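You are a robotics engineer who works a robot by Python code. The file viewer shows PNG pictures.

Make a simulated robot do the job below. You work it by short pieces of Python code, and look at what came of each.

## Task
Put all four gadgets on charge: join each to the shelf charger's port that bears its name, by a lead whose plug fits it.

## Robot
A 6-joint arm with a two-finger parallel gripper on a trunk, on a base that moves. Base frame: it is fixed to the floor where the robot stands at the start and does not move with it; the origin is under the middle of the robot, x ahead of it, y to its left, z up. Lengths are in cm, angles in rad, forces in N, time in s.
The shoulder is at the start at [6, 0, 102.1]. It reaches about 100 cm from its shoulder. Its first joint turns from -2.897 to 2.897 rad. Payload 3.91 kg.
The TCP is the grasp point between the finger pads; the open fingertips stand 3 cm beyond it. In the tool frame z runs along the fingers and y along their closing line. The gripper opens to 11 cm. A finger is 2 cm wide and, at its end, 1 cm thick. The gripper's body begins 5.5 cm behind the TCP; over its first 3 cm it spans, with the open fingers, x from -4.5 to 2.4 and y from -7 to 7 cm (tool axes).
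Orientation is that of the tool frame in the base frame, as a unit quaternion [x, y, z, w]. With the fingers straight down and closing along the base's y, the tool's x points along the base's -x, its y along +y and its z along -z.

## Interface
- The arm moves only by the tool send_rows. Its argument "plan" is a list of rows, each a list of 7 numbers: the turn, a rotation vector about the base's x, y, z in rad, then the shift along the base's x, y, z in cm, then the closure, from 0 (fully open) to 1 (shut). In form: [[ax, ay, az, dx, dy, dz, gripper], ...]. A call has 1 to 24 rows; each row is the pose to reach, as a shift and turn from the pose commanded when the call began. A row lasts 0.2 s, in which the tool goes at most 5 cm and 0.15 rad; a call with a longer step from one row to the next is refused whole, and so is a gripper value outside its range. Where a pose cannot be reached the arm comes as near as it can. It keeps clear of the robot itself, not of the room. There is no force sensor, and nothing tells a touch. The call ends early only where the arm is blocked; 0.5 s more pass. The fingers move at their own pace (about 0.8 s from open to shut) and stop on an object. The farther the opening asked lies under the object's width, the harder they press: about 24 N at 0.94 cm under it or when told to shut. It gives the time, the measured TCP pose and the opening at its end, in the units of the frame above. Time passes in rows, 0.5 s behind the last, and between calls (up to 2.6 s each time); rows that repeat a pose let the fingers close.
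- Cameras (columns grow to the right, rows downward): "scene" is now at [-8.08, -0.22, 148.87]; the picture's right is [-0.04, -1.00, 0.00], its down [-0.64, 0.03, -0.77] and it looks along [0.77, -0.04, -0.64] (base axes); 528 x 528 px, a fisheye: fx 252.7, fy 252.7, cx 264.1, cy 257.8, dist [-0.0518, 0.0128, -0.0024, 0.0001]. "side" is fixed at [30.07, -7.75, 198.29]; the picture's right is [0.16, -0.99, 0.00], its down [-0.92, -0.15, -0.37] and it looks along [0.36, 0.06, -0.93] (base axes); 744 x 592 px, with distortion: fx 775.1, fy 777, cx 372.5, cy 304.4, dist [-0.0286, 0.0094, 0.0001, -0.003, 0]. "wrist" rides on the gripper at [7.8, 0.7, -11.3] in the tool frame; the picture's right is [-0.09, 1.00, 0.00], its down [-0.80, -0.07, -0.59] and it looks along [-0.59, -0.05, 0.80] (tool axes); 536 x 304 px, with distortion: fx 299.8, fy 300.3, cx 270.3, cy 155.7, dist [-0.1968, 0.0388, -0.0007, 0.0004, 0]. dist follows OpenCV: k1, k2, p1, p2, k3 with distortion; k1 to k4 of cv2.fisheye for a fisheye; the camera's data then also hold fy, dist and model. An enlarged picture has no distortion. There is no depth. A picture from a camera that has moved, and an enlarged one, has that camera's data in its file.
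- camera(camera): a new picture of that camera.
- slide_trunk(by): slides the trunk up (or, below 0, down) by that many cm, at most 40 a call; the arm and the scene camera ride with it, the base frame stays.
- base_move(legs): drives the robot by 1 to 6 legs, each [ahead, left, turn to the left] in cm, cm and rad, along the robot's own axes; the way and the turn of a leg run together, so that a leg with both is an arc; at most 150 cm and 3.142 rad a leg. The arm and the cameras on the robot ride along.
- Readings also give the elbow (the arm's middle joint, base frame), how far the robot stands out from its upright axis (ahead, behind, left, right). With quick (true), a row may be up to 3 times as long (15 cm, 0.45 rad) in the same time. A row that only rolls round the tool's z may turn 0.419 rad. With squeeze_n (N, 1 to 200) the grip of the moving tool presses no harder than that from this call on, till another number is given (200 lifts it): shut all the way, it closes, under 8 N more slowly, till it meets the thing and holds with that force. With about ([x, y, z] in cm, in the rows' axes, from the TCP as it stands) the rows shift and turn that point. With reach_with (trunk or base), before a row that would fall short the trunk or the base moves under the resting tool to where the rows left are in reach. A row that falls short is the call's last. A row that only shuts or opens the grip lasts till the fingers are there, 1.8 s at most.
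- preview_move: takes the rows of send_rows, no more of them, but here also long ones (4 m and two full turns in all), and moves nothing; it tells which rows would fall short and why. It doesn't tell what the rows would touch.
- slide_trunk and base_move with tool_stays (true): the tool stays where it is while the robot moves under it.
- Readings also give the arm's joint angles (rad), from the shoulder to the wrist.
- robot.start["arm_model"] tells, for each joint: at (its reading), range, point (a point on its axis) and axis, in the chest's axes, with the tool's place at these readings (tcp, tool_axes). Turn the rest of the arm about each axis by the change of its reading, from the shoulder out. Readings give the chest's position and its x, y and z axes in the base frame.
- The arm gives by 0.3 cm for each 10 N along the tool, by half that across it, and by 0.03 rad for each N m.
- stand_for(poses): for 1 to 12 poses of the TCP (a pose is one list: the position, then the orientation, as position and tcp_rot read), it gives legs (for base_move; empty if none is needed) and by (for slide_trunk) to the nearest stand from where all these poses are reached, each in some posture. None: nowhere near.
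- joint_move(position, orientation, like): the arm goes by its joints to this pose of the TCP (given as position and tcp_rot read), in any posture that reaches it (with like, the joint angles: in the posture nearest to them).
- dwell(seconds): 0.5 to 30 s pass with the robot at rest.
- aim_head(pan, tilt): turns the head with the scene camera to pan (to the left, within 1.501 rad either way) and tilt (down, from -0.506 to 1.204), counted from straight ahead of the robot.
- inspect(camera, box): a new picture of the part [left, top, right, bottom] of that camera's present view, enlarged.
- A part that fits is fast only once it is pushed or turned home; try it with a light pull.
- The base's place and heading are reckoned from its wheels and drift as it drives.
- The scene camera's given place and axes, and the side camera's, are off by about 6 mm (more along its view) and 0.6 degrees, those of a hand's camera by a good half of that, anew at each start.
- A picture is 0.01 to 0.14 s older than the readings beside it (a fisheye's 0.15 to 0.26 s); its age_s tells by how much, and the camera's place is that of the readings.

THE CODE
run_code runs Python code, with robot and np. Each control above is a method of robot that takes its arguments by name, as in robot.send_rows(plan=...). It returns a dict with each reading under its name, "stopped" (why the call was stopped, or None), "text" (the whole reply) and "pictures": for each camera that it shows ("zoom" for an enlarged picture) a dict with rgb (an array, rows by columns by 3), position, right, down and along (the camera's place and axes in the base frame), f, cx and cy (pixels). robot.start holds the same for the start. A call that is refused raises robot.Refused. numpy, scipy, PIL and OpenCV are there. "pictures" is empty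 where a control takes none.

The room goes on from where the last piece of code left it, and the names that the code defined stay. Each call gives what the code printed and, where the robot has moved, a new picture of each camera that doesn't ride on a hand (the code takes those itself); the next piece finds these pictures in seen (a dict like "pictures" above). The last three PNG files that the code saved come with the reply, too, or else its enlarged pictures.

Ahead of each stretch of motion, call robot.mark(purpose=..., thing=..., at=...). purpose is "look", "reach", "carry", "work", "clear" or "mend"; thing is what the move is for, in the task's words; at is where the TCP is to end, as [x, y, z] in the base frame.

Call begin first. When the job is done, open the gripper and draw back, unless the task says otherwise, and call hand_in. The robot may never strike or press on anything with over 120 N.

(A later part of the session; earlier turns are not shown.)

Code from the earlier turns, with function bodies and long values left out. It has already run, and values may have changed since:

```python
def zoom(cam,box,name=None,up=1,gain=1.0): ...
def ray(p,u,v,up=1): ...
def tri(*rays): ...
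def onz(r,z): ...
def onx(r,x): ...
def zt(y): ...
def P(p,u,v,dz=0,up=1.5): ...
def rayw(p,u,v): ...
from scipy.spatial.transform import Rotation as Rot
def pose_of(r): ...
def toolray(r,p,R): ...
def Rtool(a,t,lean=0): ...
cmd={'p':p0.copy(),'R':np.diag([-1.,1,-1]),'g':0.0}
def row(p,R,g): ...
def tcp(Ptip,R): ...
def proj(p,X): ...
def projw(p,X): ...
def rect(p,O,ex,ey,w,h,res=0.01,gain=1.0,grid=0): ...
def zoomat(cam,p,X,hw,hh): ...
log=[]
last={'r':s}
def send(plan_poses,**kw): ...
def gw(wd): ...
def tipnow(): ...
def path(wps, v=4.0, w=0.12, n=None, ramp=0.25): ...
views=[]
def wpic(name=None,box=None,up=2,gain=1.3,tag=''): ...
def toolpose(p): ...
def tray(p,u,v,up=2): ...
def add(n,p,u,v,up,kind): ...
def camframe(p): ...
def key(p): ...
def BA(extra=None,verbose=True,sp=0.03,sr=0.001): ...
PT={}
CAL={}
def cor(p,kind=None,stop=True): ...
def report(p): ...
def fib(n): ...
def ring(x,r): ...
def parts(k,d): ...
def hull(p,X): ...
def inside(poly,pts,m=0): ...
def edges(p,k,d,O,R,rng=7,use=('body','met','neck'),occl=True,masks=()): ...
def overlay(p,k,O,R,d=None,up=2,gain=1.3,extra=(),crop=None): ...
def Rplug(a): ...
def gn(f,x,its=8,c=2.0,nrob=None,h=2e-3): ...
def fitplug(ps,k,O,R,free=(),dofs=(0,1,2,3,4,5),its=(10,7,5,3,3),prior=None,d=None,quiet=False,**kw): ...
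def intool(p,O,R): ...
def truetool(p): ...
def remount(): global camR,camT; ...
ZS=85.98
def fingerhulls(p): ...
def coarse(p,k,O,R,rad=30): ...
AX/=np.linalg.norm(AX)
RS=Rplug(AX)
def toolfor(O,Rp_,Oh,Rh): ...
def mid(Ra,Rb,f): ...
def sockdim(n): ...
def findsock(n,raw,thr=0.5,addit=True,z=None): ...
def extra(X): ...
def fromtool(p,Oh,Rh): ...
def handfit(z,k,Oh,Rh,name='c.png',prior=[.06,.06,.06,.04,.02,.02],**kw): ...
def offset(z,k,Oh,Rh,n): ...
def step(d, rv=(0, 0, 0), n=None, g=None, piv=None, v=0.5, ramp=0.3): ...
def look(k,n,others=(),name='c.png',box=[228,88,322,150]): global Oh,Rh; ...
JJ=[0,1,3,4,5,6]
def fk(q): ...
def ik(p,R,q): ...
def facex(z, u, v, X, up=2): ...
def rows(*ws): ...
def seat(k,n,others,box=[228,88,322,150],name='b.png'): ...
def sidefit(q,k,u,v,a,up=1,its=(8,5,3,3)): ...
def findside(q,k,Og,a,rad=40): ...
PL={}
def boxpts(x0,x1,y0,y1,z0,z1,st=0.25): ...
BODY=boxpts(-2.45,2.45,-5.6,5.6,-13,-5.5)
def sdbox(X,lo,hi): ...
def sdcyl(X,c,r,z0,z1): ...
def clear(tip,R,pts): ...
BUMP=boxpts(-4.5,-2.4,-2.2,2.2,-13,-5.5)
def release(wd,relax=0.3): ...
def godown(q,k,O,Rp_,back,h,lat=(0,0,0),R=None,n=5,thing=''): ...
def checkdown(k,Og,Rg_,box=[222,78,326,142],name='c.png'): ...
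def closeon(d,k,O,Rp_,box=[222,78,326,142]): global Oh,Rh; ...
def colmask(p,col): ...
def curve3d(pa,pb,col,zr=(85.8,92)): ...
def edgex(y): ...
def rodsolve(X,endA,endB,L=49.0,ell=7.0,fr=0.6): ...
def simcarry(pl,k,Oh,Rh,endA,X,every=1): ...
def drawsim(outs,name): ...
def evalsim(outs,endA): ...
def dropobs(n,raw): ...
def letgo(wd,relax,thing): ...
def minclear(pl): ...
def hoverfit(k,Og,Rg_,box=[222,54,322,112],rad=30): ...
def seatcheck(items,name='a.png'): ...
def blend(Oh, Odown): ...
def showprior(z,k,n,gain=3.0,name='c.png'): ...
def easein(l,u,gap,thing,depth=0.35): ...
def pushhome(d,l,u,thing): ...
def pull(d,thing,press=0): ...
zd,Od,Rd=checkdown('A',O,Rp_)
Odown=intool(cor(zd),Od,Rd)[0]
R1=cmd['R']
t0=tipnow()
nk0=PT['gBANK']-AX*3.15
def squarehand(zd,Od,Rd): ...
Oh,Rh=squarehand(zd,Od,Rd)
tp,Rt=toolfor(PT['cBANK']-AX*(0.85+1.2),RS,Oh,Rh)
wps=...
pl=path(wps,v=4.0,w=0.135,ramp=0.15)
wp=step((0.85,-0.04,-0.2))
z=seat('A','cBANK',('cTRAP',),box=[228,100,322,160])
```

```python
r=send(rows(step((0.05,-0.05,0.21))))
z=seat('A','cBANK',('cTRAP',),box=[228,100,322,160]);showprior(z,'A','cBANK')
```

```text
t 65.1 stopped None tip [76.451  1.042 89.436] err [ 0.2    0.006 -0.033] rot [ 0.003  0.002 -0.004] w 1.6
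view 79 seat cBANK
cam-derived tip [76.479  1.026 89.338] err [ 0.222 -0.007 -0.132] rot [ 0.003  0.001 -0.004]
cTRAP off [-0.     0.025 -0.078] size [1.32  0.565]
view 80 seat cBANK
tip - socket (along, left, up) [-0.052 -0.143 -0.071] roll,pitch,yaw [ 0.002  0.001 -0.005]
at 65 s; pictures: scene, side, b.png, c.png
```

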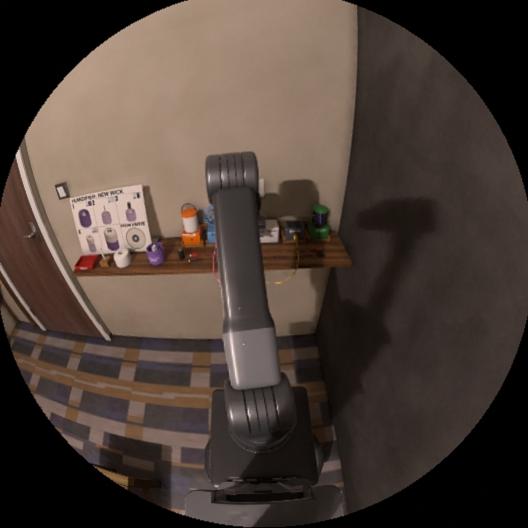

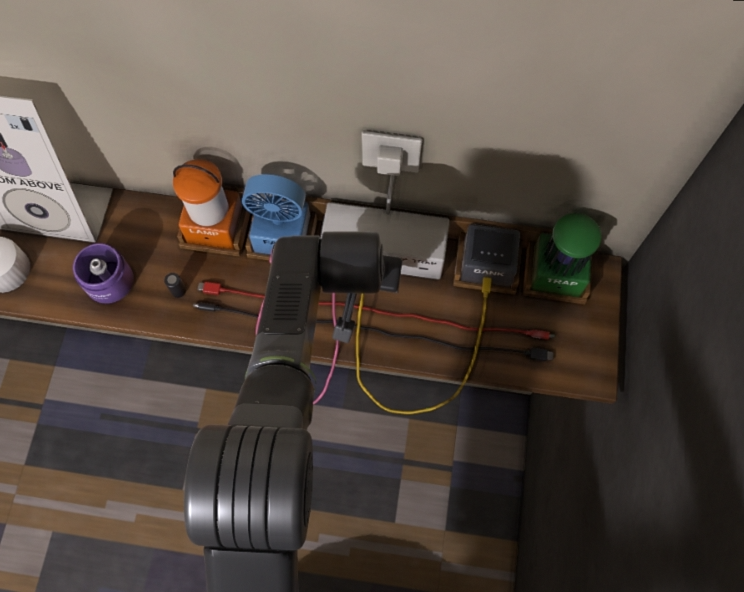

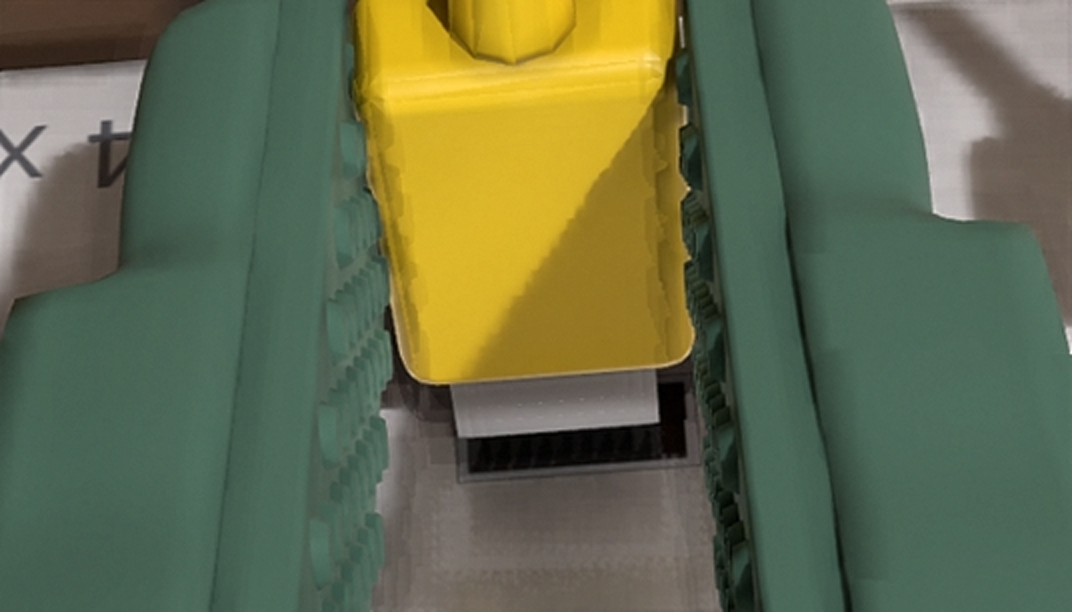

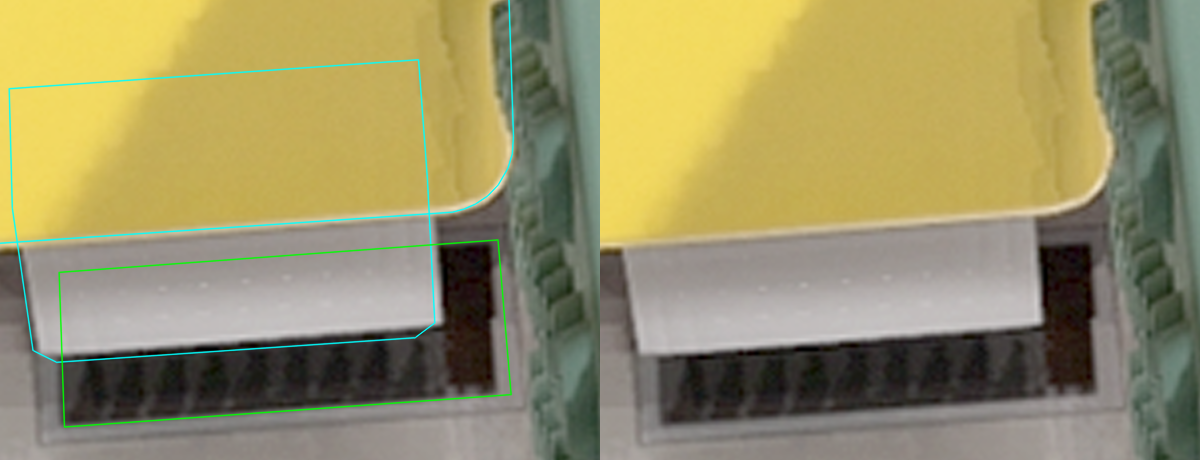

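```python
def viewfor(cp):
    for p in views:
        if 'cmd' in p and np.allclose(p['cmd'][0],cp,atol=1e-6): return p
prev=None
for (cp,cR,pm,Rm,rr) in log:
    q=ik(cp,cR,rr['joint angles']);p=viewfor(cp)
    if p is not None and prev is not None:
        a,Rt_=truetool(cor(p));J=fk(q)[2]
        if key(p) not in CAL['stops']: a=(a+pm)/2
        e=np.r_[a-cp,(Rot.from_matrix(Rt_@cR.T).as_rotvec()+Rot.from_matrix(Rm@cR.T).as_rotvec())/2]
        dq=(q-prev)[JJ]*1000
        print(rr['time'],p['tag'][:11].ljust(11),'dq',np.round(dq,0) if np.abs(dq).max()<200 else 'big'.ljust(30),'jerr',np.round(np.linalg.solve(J,e)*1000,1),'read',np.round((np.array(rr['joint angles'])-q)[JJ]*1000,0))
    prev=q
```

```text
6.1 hover pinkL dq big                            jerr [ -1.3   2.2 -12.   -5.9  10.5   5.5] read [-2. -4. -2. -3.  4.  4.]
7.8 down pinkL  dq [-15.  49.   0.   7. -48. -15.] jerr [ 1.6  2.3 -9.1  2.4  9.4  5.6] read [ 1. -4.  2.  6.  2.  2.]
8.9 grip pinkL  dq [-3.  4. -2. -0. -3.  3.] jerr [ 0.1 -0.3 -1.5 -0.5 -3.4  2.1] read [ -1.  -7.   9.   2. -11.   0.]
13.0 pre FAN     dq big                            jerr [-0.1  1.1 -7.4 -0.   4.7 -1.3] read [-0. -4. -0. -2.  1.  1.]
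14.0 look gFAN   dq [  6.  22. -41.   7.  17. -14.] jerr [-2.3  0.5 -3.  -2.1  1.2  3.3] read [-3. -5.  4. -2. -2.  4.]
15.1 look gFAN   dq [  5.  14. -32.   6.  16. -13.] jerr [-2.5 -0.9 -1.8  0.4  4.6  1.2] read [-4. -5.  5. -1.  2.  3.]
16.2 look gFAN   dq [  4.  16. -34.   5.  16. -11.] jerr [-2.7 -2.3 -1.1  4.3 10.5 -0.8] read [-1. -5.  4.  4.  7. -0.]
17.1 seat gFAN   dq [ -2. -10.  20.  -3. -10.   6.] jerr [-0.7  3.4 -9.8  2.1  3.3 -3.5] read [-1. -2. -2. -2. -2.  2.]
17.9 look gFAN   dq [-2. -6. 13. -2. -6.  4.] jerr [-2.9 -2.4  3.3 -3.8 -3.2  5.3] read [ -2.  -3.   5.  -7. -13.   5.]
18.9 released FA dq [  1.   5. -11.   2.   5.  -4.] jerr [ 1.   4.3 -9.7  4.6  8.2 -7.5] read [-1. -0. -2.  2.  3. -4.]
23.5 hover pinkR dq big                            jerr [-2.4  3.3 -6.9  2.6  7.2  0.3] read [-3. -4.  8. -0.  0.  7.]
24.9 down        dq [ 26.  53. -17.  -9. -43.  -3.] jerr [  0.5   3.8 -13.    3.8  11.5  -3.9] read [-0. -2. -1.  3.  4.  1.]
25.8 grip        dq [-2.  2.  3. -2. -3.  5.] jerr [  1.4   3.9 -12.3   4.4  10.6  -6.7] read [-0. -2. -3.  3.  7.  0.]
31.1 look cFAN   dq big                            jerr [ 2.   2.9 -5.1  6.  -0.1 -4.2] read [ 1. -1.  0.  3. -3.  1.]
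32.7 look cFAN   dq [  1.  15. -32.  -0.  17.  -0.] jerr [ 0.4  1.7 -5.7  3.1  3.  -0.1] read [-2. -4.  3.  1. -3.  4.]
33.6 seat cFAN   dq [  3.  14. -26.   2.  13.  -4.] jerr [-1.5 -1.  -0.2  0.6  4.4  4.4] read [-2. -4.  3.  1.  1.  5.]
34.5 seat cFAN   dq [  3.  15. -31.   1.  16.  -3.] jerr [ 0.4 -4.2  1.9  9.7 10.7 -7.5] read [ 1. -3.  1.  8. 10. -6.]
35.1 seat cFAN   dq [  1.   7. -14.   0.   7.  -1.] jerr [-0.7 -5.7  4.5  4.8 16.9  0.8] read [ 1. -6.  5.  5. 16. -0.]
35.8 seat cFAN   dq [ -2. -15.  31.  -0. -16.   1.] jerr [-0.7  1.9 -1.6  1.1 -8.7  1.3] read [  0.  -4.   5.   3. -10.   0.]
36.6 released cF dq [ 0.  4. -8.  0.  4. -0.] jerr [ 4.6  0.1 -5.8  8.2  9.6 -7. ] read [ 3. -4.  2.  7.  3. -5.]
41.2 hover       dq big                            jerr [ 0.2  2.5 -6.2  6.5  5.1 -7. ] read [ 1. -2. -0.  7.  2. -5.]
42.6 down        dq [ 19.  49.   5. -14. -57.   8.] jerr [  1.5   3.4 -12.4   8.5   9.1 -11. ] read [-1. -0. -5.  8.  8. -8.]
43.1 down        dq [ 0.  0. -0.  0.  0.  0.] jerr [  0.4   3.7 -10.5   1.8   8.1  -6.3] read [-3. -0. -3. -3.  6.  1.]
46.8 look gBANK  dq big                            jerr [ 0.8  3.2 -7.7  0.3  6.1 -0.8] read [-0. -3.  1.  1.  3. -0.]
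47.8 look gBANK  dq [ -3.  19. -39.  -2.  20.   5.] jerr [-1.7  1.4 -6.6 -0.1  7.   1.6] read [-2. -4.  3. -2.  2.  3.]
48.9 seat gBANK  dq [  1.  15. -28.  -0.  13.   0.] jerr [-0.8  1.3 -6.3 -1.8 11.   3.7] read [-1. -2.  1. -1.  7.  4.]
49.7 seat gBANK  dq [ -4.  19. -39.  -2.  19.   6.] jerr [ 0.4 -1.4 -3.5 -1.5 20.8  0.6] read [-1. -2. -0. -3. 18.  5.]
50.6 seat gBANK  dq [  2. -16.  33.   2. -17.  -4.] jerr [-0.8  3.7 -9.1  2.7  1.9 -0.7] read [-1. -3.  4. -1. -5.  2.]
55.8 hover       dq big                            jerr [-1.8  2.4 -6.6 -4.8  3.3  2.5] read [-2. -1.  0. -1. -2. -0.]
57.1 down        dq [-17.  47.   9.  11. -58.  -7.] jerr [-1.   0.2 -4.2 -5.2  2.9  1.6] read [ 1. -2.  1. -2. -1. -3.]
57.8 down        dq [ 0. -0.  0.  0. -0. -0.] jerr [-1.2  0.2 -4.2 -5.2  2.9  1.8] read [ 1. -2. -1. -2. -1. -1.]
63.5 look cBANK  dq big                            jerr [  2.   -1.   -6.8   8.7   7.6 -12.1] read [  2.  -4.  -1.   7.   5. -11.]
64.4 seat cBANK  dq [  2.  19. -33.   2.  14.  -4.] jerr [  1.4   4.1 -10.3   8.9   8.1 -12. ] read [ 1. -1. -1.  7.  2. -8.]
65.1 seat cBANK  dq [ 1. -2. -3.  1.  5. -2.] jerr [  1.5   6.2 -11.    2.6   5.9   1.6] read [-0.  1. -4.  2.  2.  1.]
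at 65 s; pictures: none, as the robot has not moved
```

```python
ws=[step((0.0,0.1,0.06)),step((0.2,0.1,0.06)),step((0.45,0.1,0.06))]
robot.mark(purpose='work',thing='push the yellow plug into the charger port BANK',at=list(tcp(ws[-1][0],ws[-1][1])))
r=send(rows(*ws))
z=seat('A','cBANK',('cTRAP',),box=[228,100,322,160]);showprior(z,'A','cBANK')
```

```text
t 66.0 stopped None tip [76.785  1.103 89.564] err [ 0.091 -0.042  0.037] rot [ 0.003  0.004 -0.002] w 1.6
view 81 seat cBANK
cam-derived tip [76.737  1.123 89.49 ] err [ 0.031 -0.017 -0.041] rot [ 0.003  0.005 -0.003]
cTRAP off [ 0.    -0.015 -0.037] size [1.32  0.565]
view 82 seat cBANK
tip - socket (along, left, up) [ 0.205 -0.01   0.039] roll,pitch,yaw [ 0.003  0.005 -0.003]
at 66 s; pictures: scene, side, b.png, c.png
```

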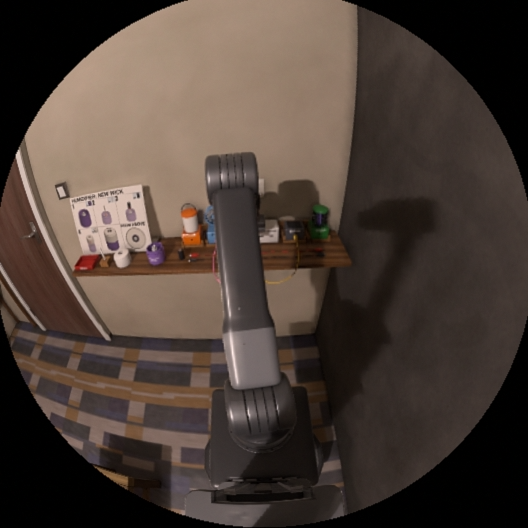

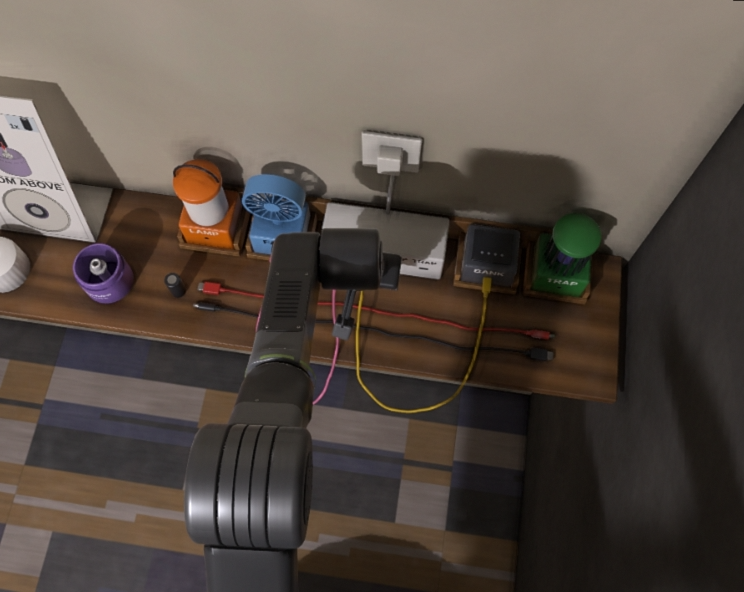

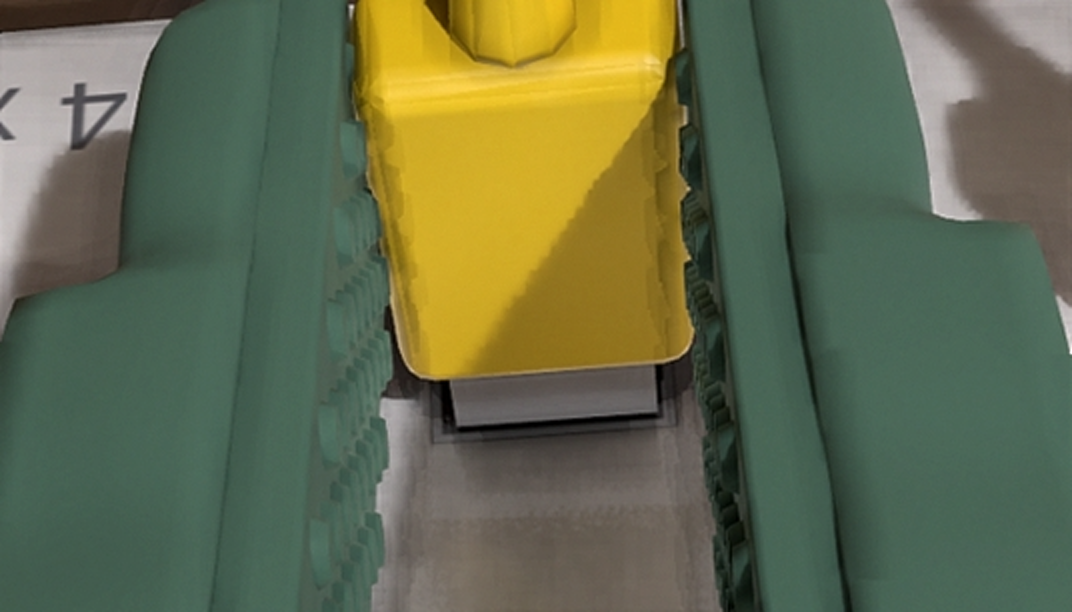

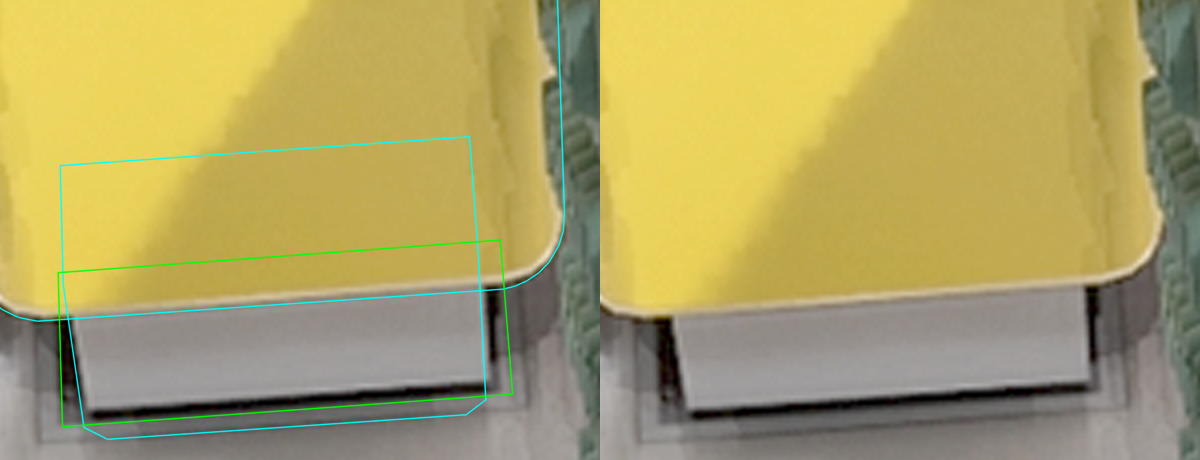

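```python
r=pushhome(1.2,0,-0.02,'push the yellow plug into the charger port BANK')
z=seat('A','cBANK',('cTRAP',),box=[222,84,326,166])
```

```text
t 66.8 stopped None tip [77.441  1.109 89.492] err [-0.418 -0.061 -0.003] rot [ 0.004  0.016 -0.002] w 1.6
view 83 seat cBANK
cam-derived tip [77.413  1.191 89.606] err [-0.493  0.031  0.095] rot [ 0.001  0.015 -0.003]
cTRAP off [-0.     0.027  0.065] size [1.325 0.57 ]
view 84 seat cBANK
tip - socket (along, left, up) [0.835 0.039 0.078] roll,pitch,yaw [ 0.002  0.015 -0.004]
at 67 s; pictures: scene, side, b.png
```

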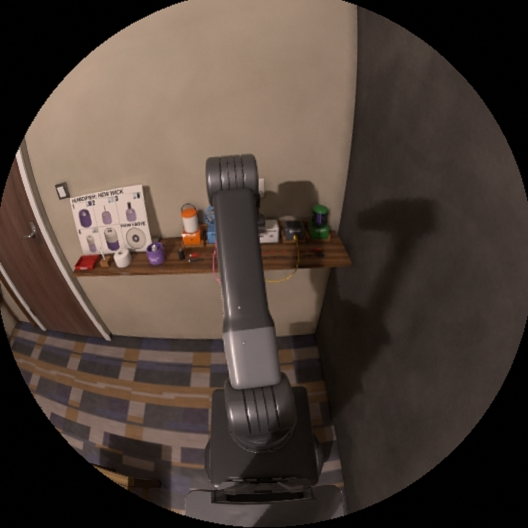

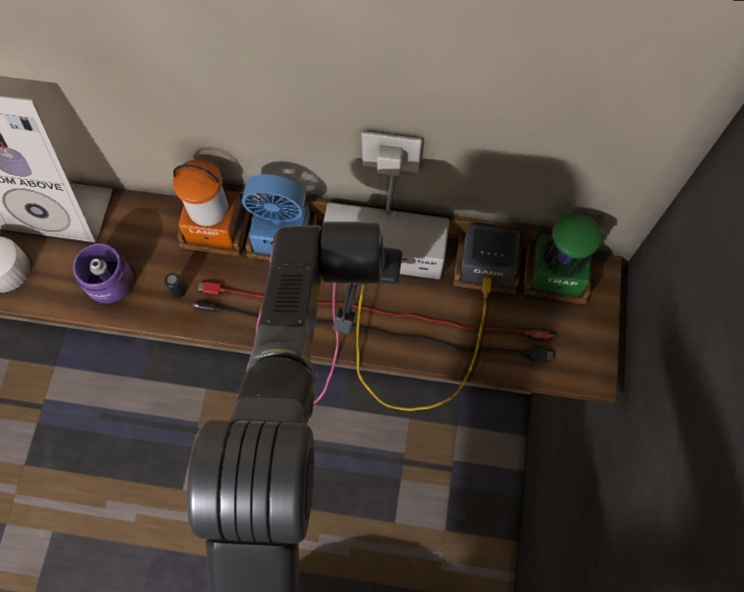

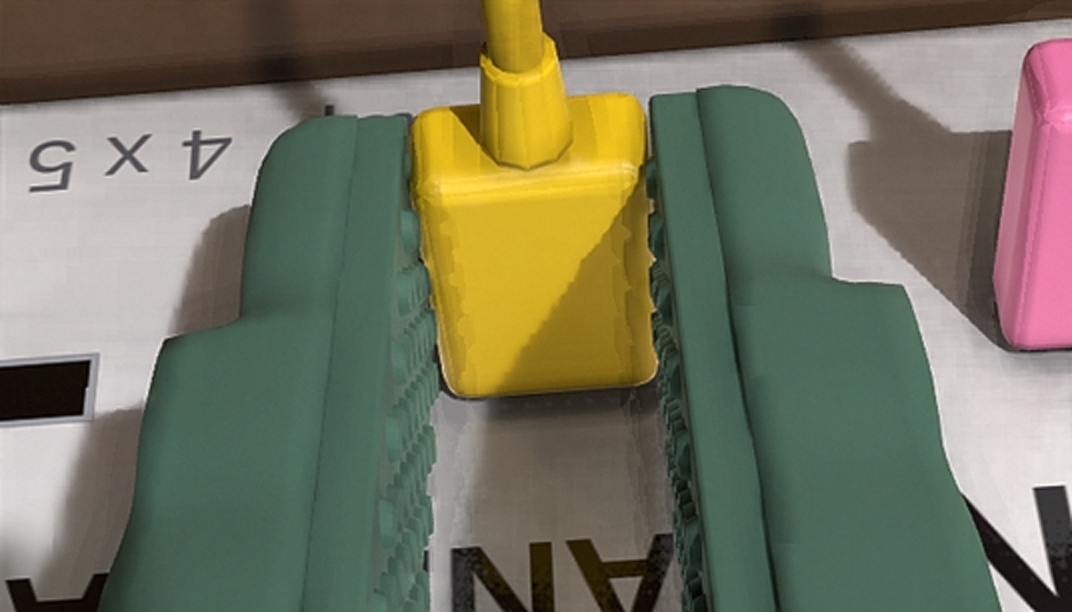

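```python
r=pull(0.78,'try the yellow plug in port BANK with a light pull')
z=seat('A','cBANK',('cTRAP',),box=[222,84,326,166])
zR=zoom('side',[495,300,595,390]);qR=cor(zR)
for n,k in [('redR','B'),('blkR','A')]: PL[n]=findside(qR,k,PL[n][0],PL[n][1][:,0],25)
```

```text
t 67.5 stopped None tip [77.442  1.122 89.46 ] err [ 0.311 -0.029 -0.053] rot [ 0.003 -0.002 -0.004] w 1.6
view 85 seat cBANK
cam-derived tip [77.403  1.162 89.531] err [0.277 0.015 0.021] rot [ 0.001 -0.004 -0.006]
cTRAP off [ 0.    -0.025  0.   ] size [1.33 0.57]
view 86 seat cBANK
tip - socket (along, left, up) [0.859 0.026 0.076] roll,pitch,yaw [ 0.001 -0.004 -0.006]
B O [ 72.55  -28.144  86.53 ] axis [ 0.017 -1.     0.   ] roll 0.0 n 165 med 0.07 {}
A O [ 69.346 -28.186  86.43 ] axis [ 0.012 -1.     0.   ] roll 0.0 n 176 med 0.38 {}
at 67 s; pictures: scene, side, b.png
```

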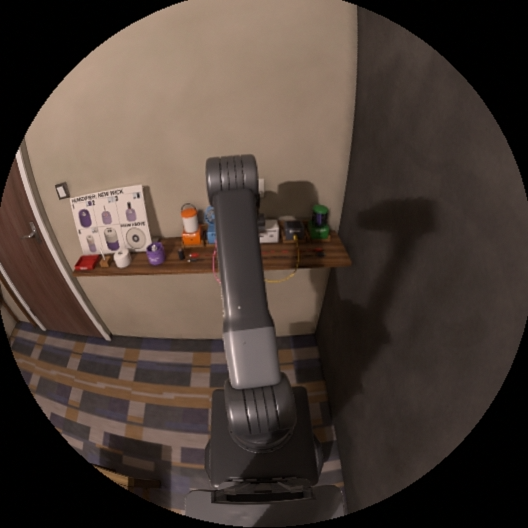

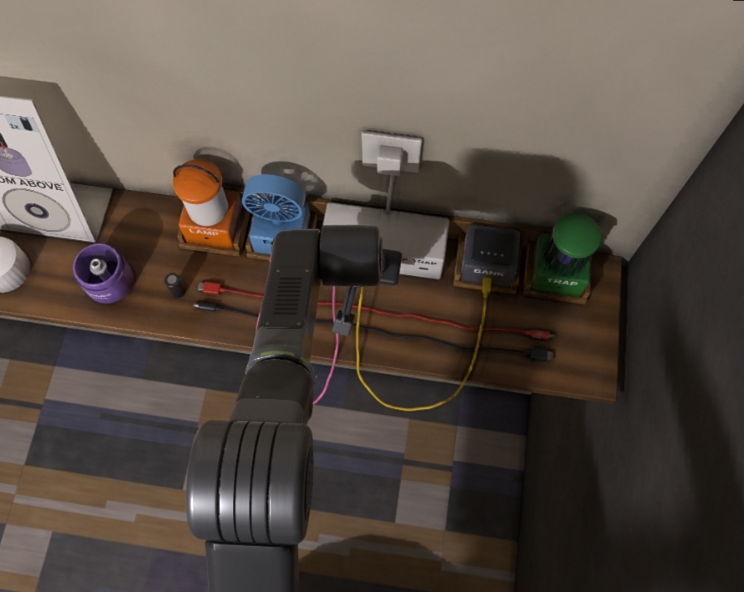

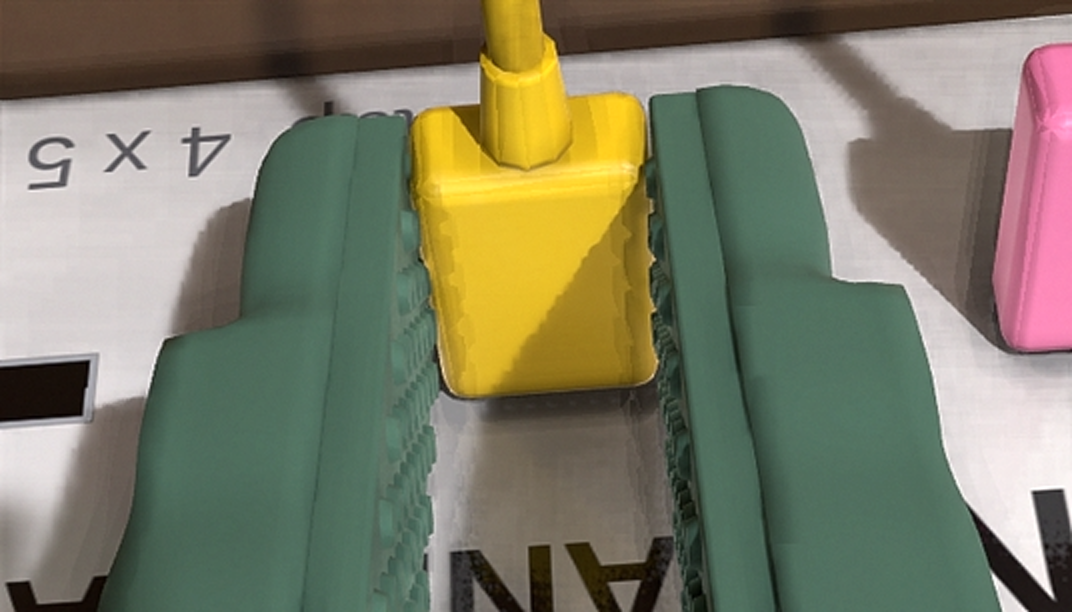

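```python
letgo(2.4,0.25,'large plug of the yellow lead')
T23=np.radians(23)
O,Rp_=PL['redR'];Rg=Rtool(Rp_[:,0],T23);G=O-Rp_[:,0]*1.35;G[2]=ZS+0.45;H=G-3.4*Rg[:,2]
R1=cmd['R'];t0=tipnow()
robot.mark(purpose='reach',thing='round plug of the red lead',at=list(tcp(G,Rg)))
pl=path([(t0-3*R1[:,2],R1,gw(2.4)),((73.5,-6,94.5),mid(R1,Rg,0.25),gw(2.2)),((72.5,-21.5,93),mid(R1,Rg,0.92),gw(1.8)),(H,Rg,gw(1.8))],v=4.0,w=0.13,ramp=0.2)
print(len(pl),minclear(pl));r=send(pl)
q,O,Rp_=hoverfit('B',O,Rp_,box=[220,54,326,118])
seatcheck([('gFAN','C'),('cFAN','A'),('cBANK','A')],'b.png')
```

```text
t 68.5 stopped None tip [77.282  1.133 89.61 ] err [-0.099 -0.023  0.097] rot [ 0.003 -0.002 -0.002] w 2.38
17 9
t 72.5 stopped None tip [ 72.524 -25.406  89.48 ] err [ 0.016  0.064 -0.081] rot [-0.001 -0.     0.003] w 1.89
view 87 hover
cam-derived tip [ 72.513 -25.475  89.481] err [ 0.009 -0.009 -0.078] rot [-0.003  0.     0.003]
B O [ 72.483 -28.163  86.614] axis [ 0.017 -1.     0.   ] roll 0.0 n 209 med 0.26 {}
view 88 hover raw
gFAN body front - socket plane [-0.036 -0.068  0.   ] yaw 0.006
cFAN body front - socket plane [ 0.054 -0.037  0.   ] yaw 0.002
cBANK body front - socket plane [0.068 0.01  0.   ] yaw -0.0
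at 72 s; pictures: scene, side, c.png, a.png, b.png
```

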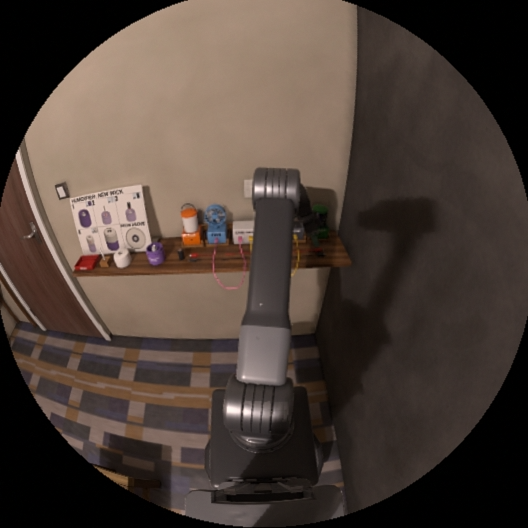

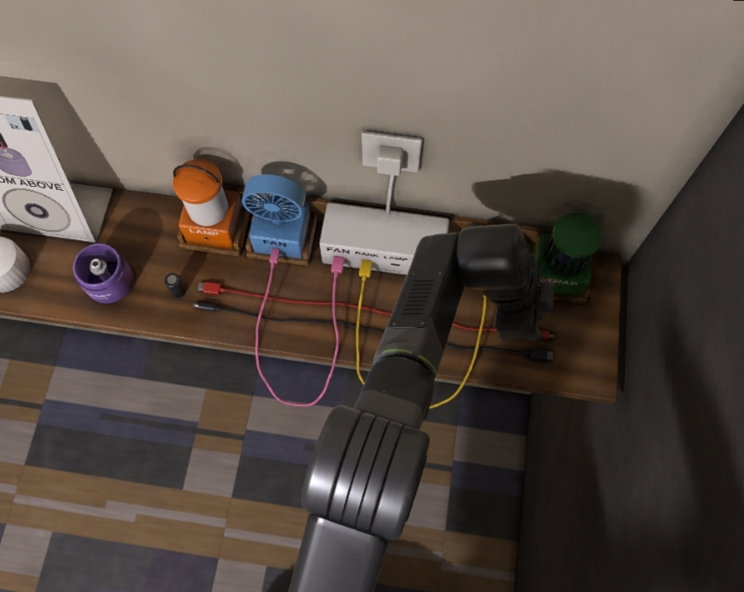

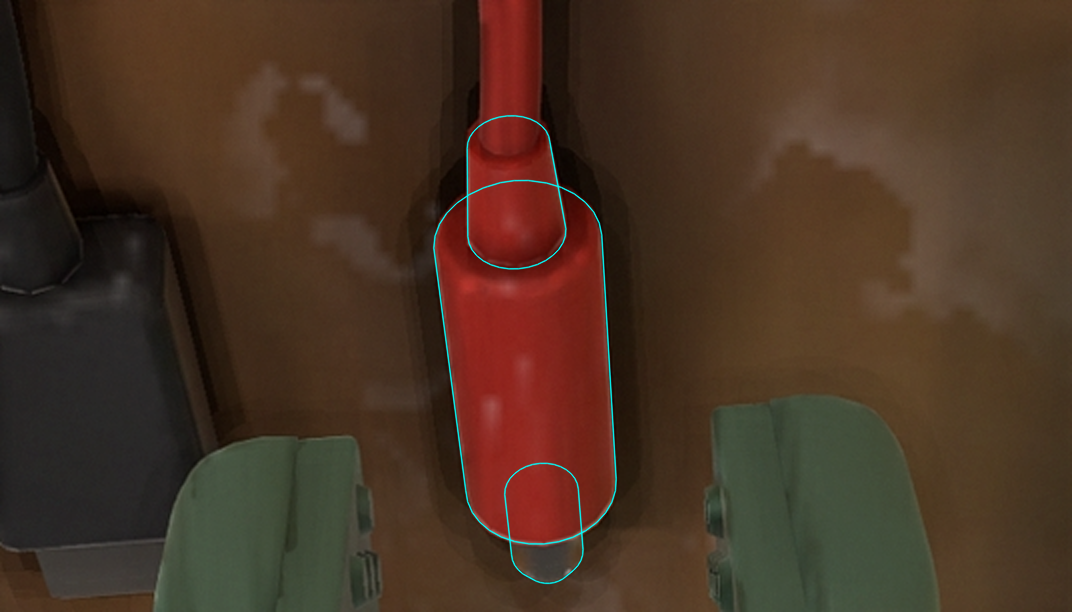

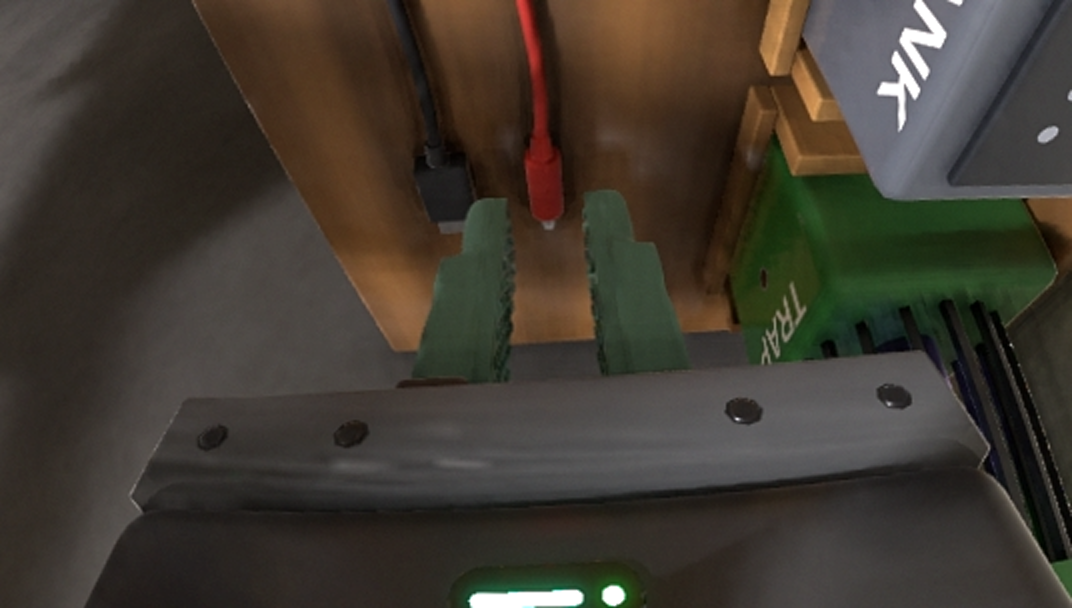

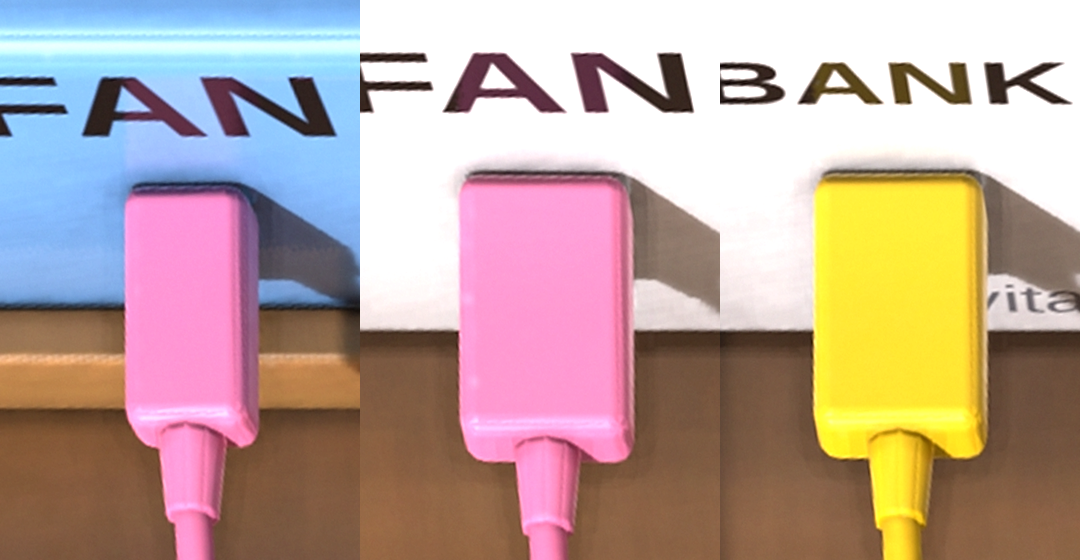

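```python
r=godown(q,'B',O,Rp_,1.35,0.30,lat=(-0.03,0,0),thing='round plug of the red lead')
zd,Od,Rd=checkdown('B',O,Rp_,box=[222,78,326,146])
```

```text
want [ 72.429 -26.814  86.364] move [-0.084 -1.338 -3.118] {'bank': 1.32}
t 73.7 stopped None tip [ 72.54  -26.82   86.402] err [ 0.119 -0.007 -0.044] rot [-0.003  0.001  0.003] w 1.89
view 89 down
cam-derived tip [ 72.558 -26.889  86.374] err [ 0.137 -0.085 -0.068] rot [-0.002 -0.     0.003]
B O [ 72.545 -28.162  86.538] axis [ 0.016 -1.     0.   ] roll 0.0 n 219 med 0.27 {}
P in plug frame [-1.273  0.034 -0.164] corner heights [0.01, 0.01, 0.01, 0.01] in tool [-1.235 -0.039  3.349] yaw -0.004
at 74 s; pictures: scene, side, c.png
```

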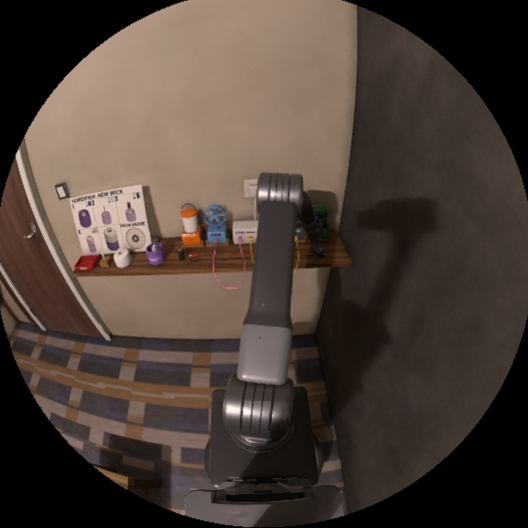

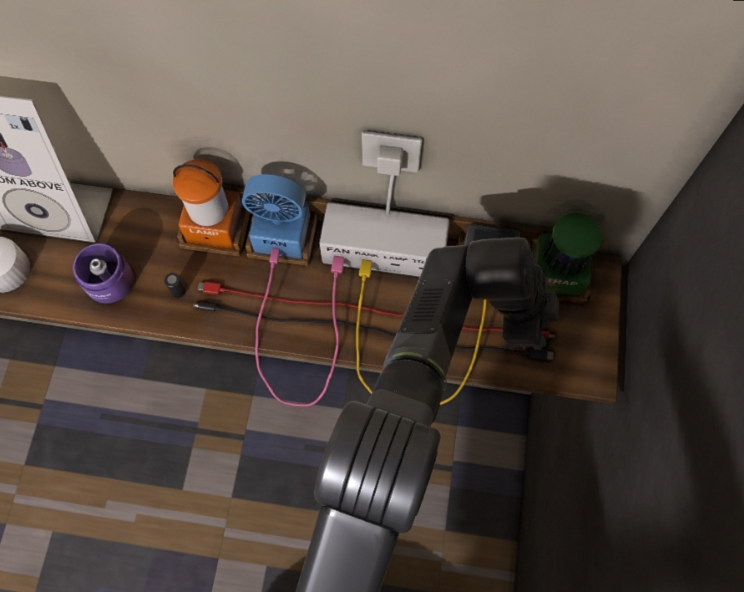

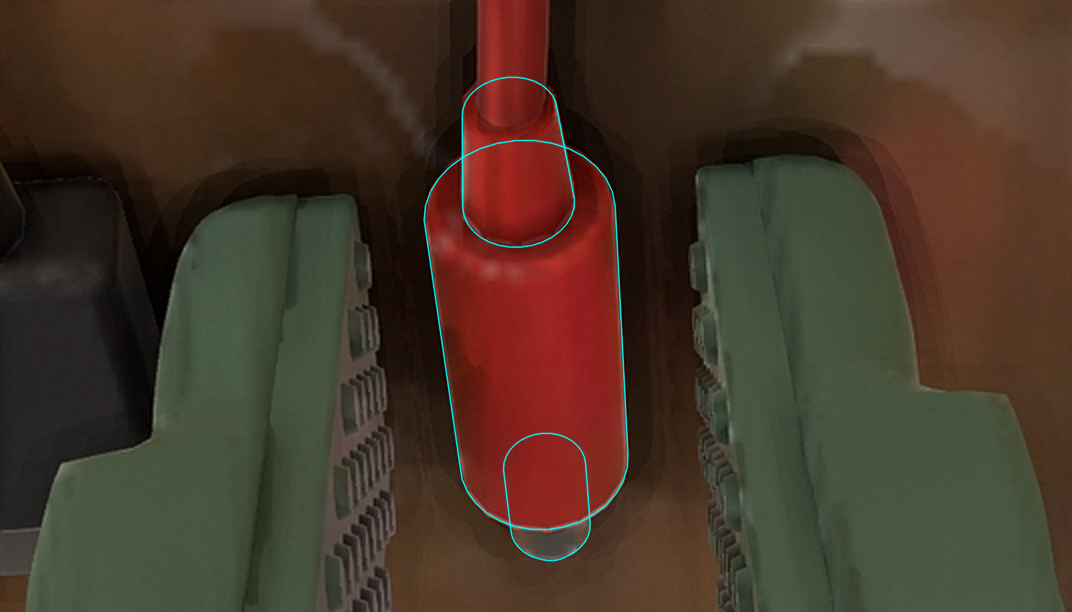

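```python
zg=closeon((0,0,0),'B',Od,Rd,box=[222,78,326,146]);Og_=Oh.copy()
Oh,Rh=squarehand(zd,Od,Rd);print(Oh,Og_)
assert 0.85<last['r']['width']<1.15
tp,Rt=toolfor(PT['gTRAP']-AX*(0.85+1.2),RS,Oh,Rh);R1=cmd['R'];t0=tipnow()
pl=path([(t0+[0,0.3,2.0],R1,1),((73.0,-27.3,89.5),mid(R1,Rt,0.5),1),((74.3,-28.4,89.5),mid(R1,Rt,0.95),1),(tp,Rt,1)],v=1.8,w=0.13,ramp=0.15)
print(len(pl),minclear(pl),clear(tp+AX*2.3,Rt,np.r_[BODY,BUMP]))
robot.mark(purpose='carry',thing='round plug of the red lead to the TRAP socket',at=list(tcp(tp,Rt)))
r=send(pl)
z,a,b,e,rv=look('B','gTRAP',('gTRAP',),box=[224,88,324,164])
wpic('b.png',tag='pre gTRAP');
```

```text
t 74.5 stopped None tip [ 72.541 -26.863  86.409] err [ 0.119 -0.057 -0.034] rot [-0.     0.001  0.004] w 0.94
view 90 grip
cam-derived tip [ 72.55  -26.934  86.377] err [ 0.129 -0.129 -0.065] rot [-0.002  0.001  0.003]
B O [ 72.581 -28.061  86.64 ] axis [ 0.02  -1.    -0.002] roll -0.0 n 113 med 0.27 {}
in hand [-1.14   0.009  3.201] P in plug frame [-1.127 -0.009 -0.265]
[[-0.919 -0.    -0.394]
 [ 0.     1.    -0.001]
 [ 0.394 -0.001 -0.919]]
[-1.235  0.01   3.349] [-1.14   0.009  3.201]
17 1.54 {'trap': 0.53}
t 78.3 stopped None tip [ 76.315 -28.936  89.54 ] err [ 0.2   -0.333  0.182] rot [-0.001  0.001 -0.002] w 0.95
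view 91 look gTRAP
cam-derived tip [ 76.416 -28.786  89.555] err [ 0.299 -0.189  0.196] rot [ 0.     0.003 -0.002]
gTRAP off [-0.002  0.11   0.07 ] size [0.645 0.645]
stop corr [-0.02  -0.063 -0.034 -0.     0.001 -0.001]
view 92 plug gTRAP
B O [ 77.705 -28.869  89.624] axis [1.    0.002 0.009] roll -0.016 n 114 med 0.35 {}
in hand [-1.254 -0.026  3.41 ] turn [-0.016 -0.012 -0.011] tip moved [ 0.041 -0.045 -0.038]
tip - socket (along, left, up) [-0.919 -0.307  0.132] roll,pitch,yaw [ 0.     0.004 -0.003]
tip - socket (along, left, up) [-0.878 -0.352  0.094] roll,pitch,yaw [-0.016 -0.009 -0.014]
view 93 pre gTRAP
at 78 s; pictures: scene, side, a.png, c.png, b.png
```

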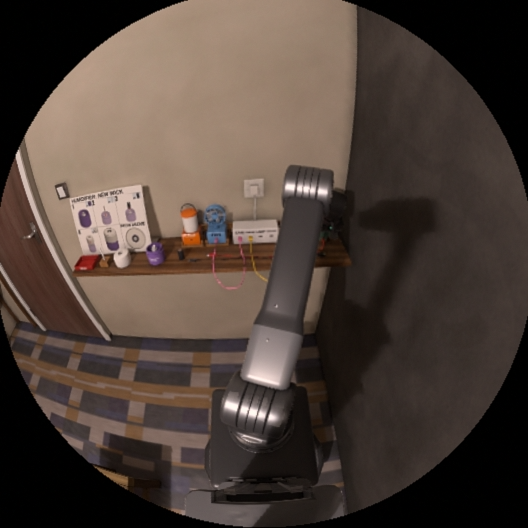

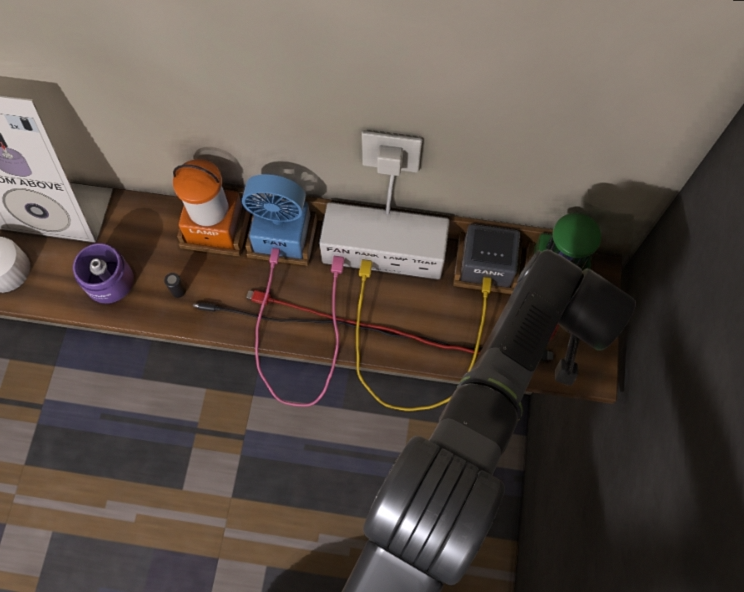

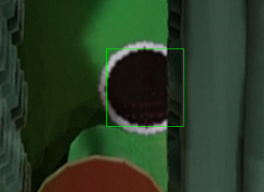

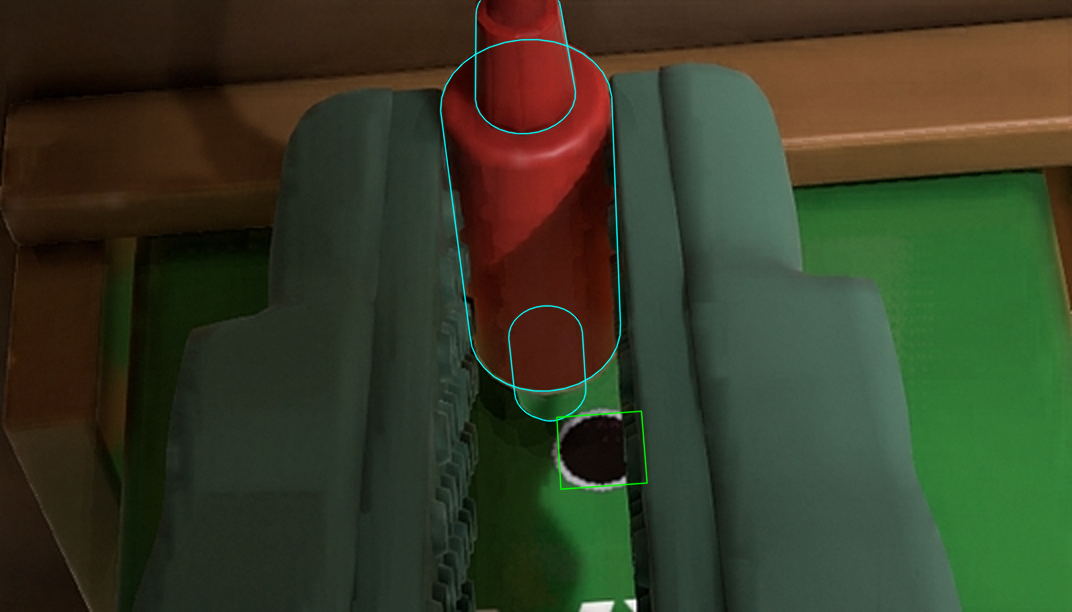

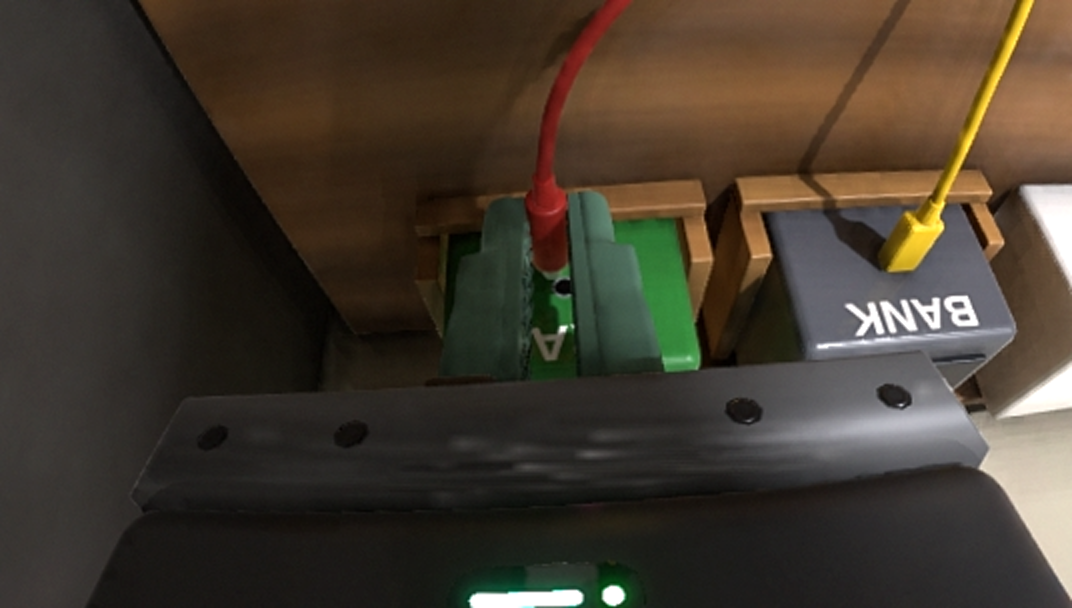

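```python
wp=step((0.62,0.22,-0.06))
robot.mark(purpose='carry',thing='round plug of the red lead to the TRAP socket',at=list(tcp(wp[0],wp[1])))
r=send(path([wp],n=3,ramp=0.3))
zprev=z
z=seat('B','gTRAP',(),box=[228,100,322,160]);showprior(z,'B','gTRAP')
```

```text
t 79.4 stopped None tip [ 76.77  -28.637  89.358] err [ 0.044 -0.263  0.062] rot [-0.001  0.003 -0.004] w 0.95
view 94 seat gTRAP
cam-derived tip [ 76.797 -28.617  89.361] err [ 0.064 -0.25   0.061] rot [ 0.     0.002 -0.005]
view 95 seat gTRAP
tip - socket (along, left, up) [-0.508 -0.073 -0.018] roll,pitch,yaw [ 0.     0.002 -0.005]
at 79 s; pictures: scene, side, b.png, c.png
```

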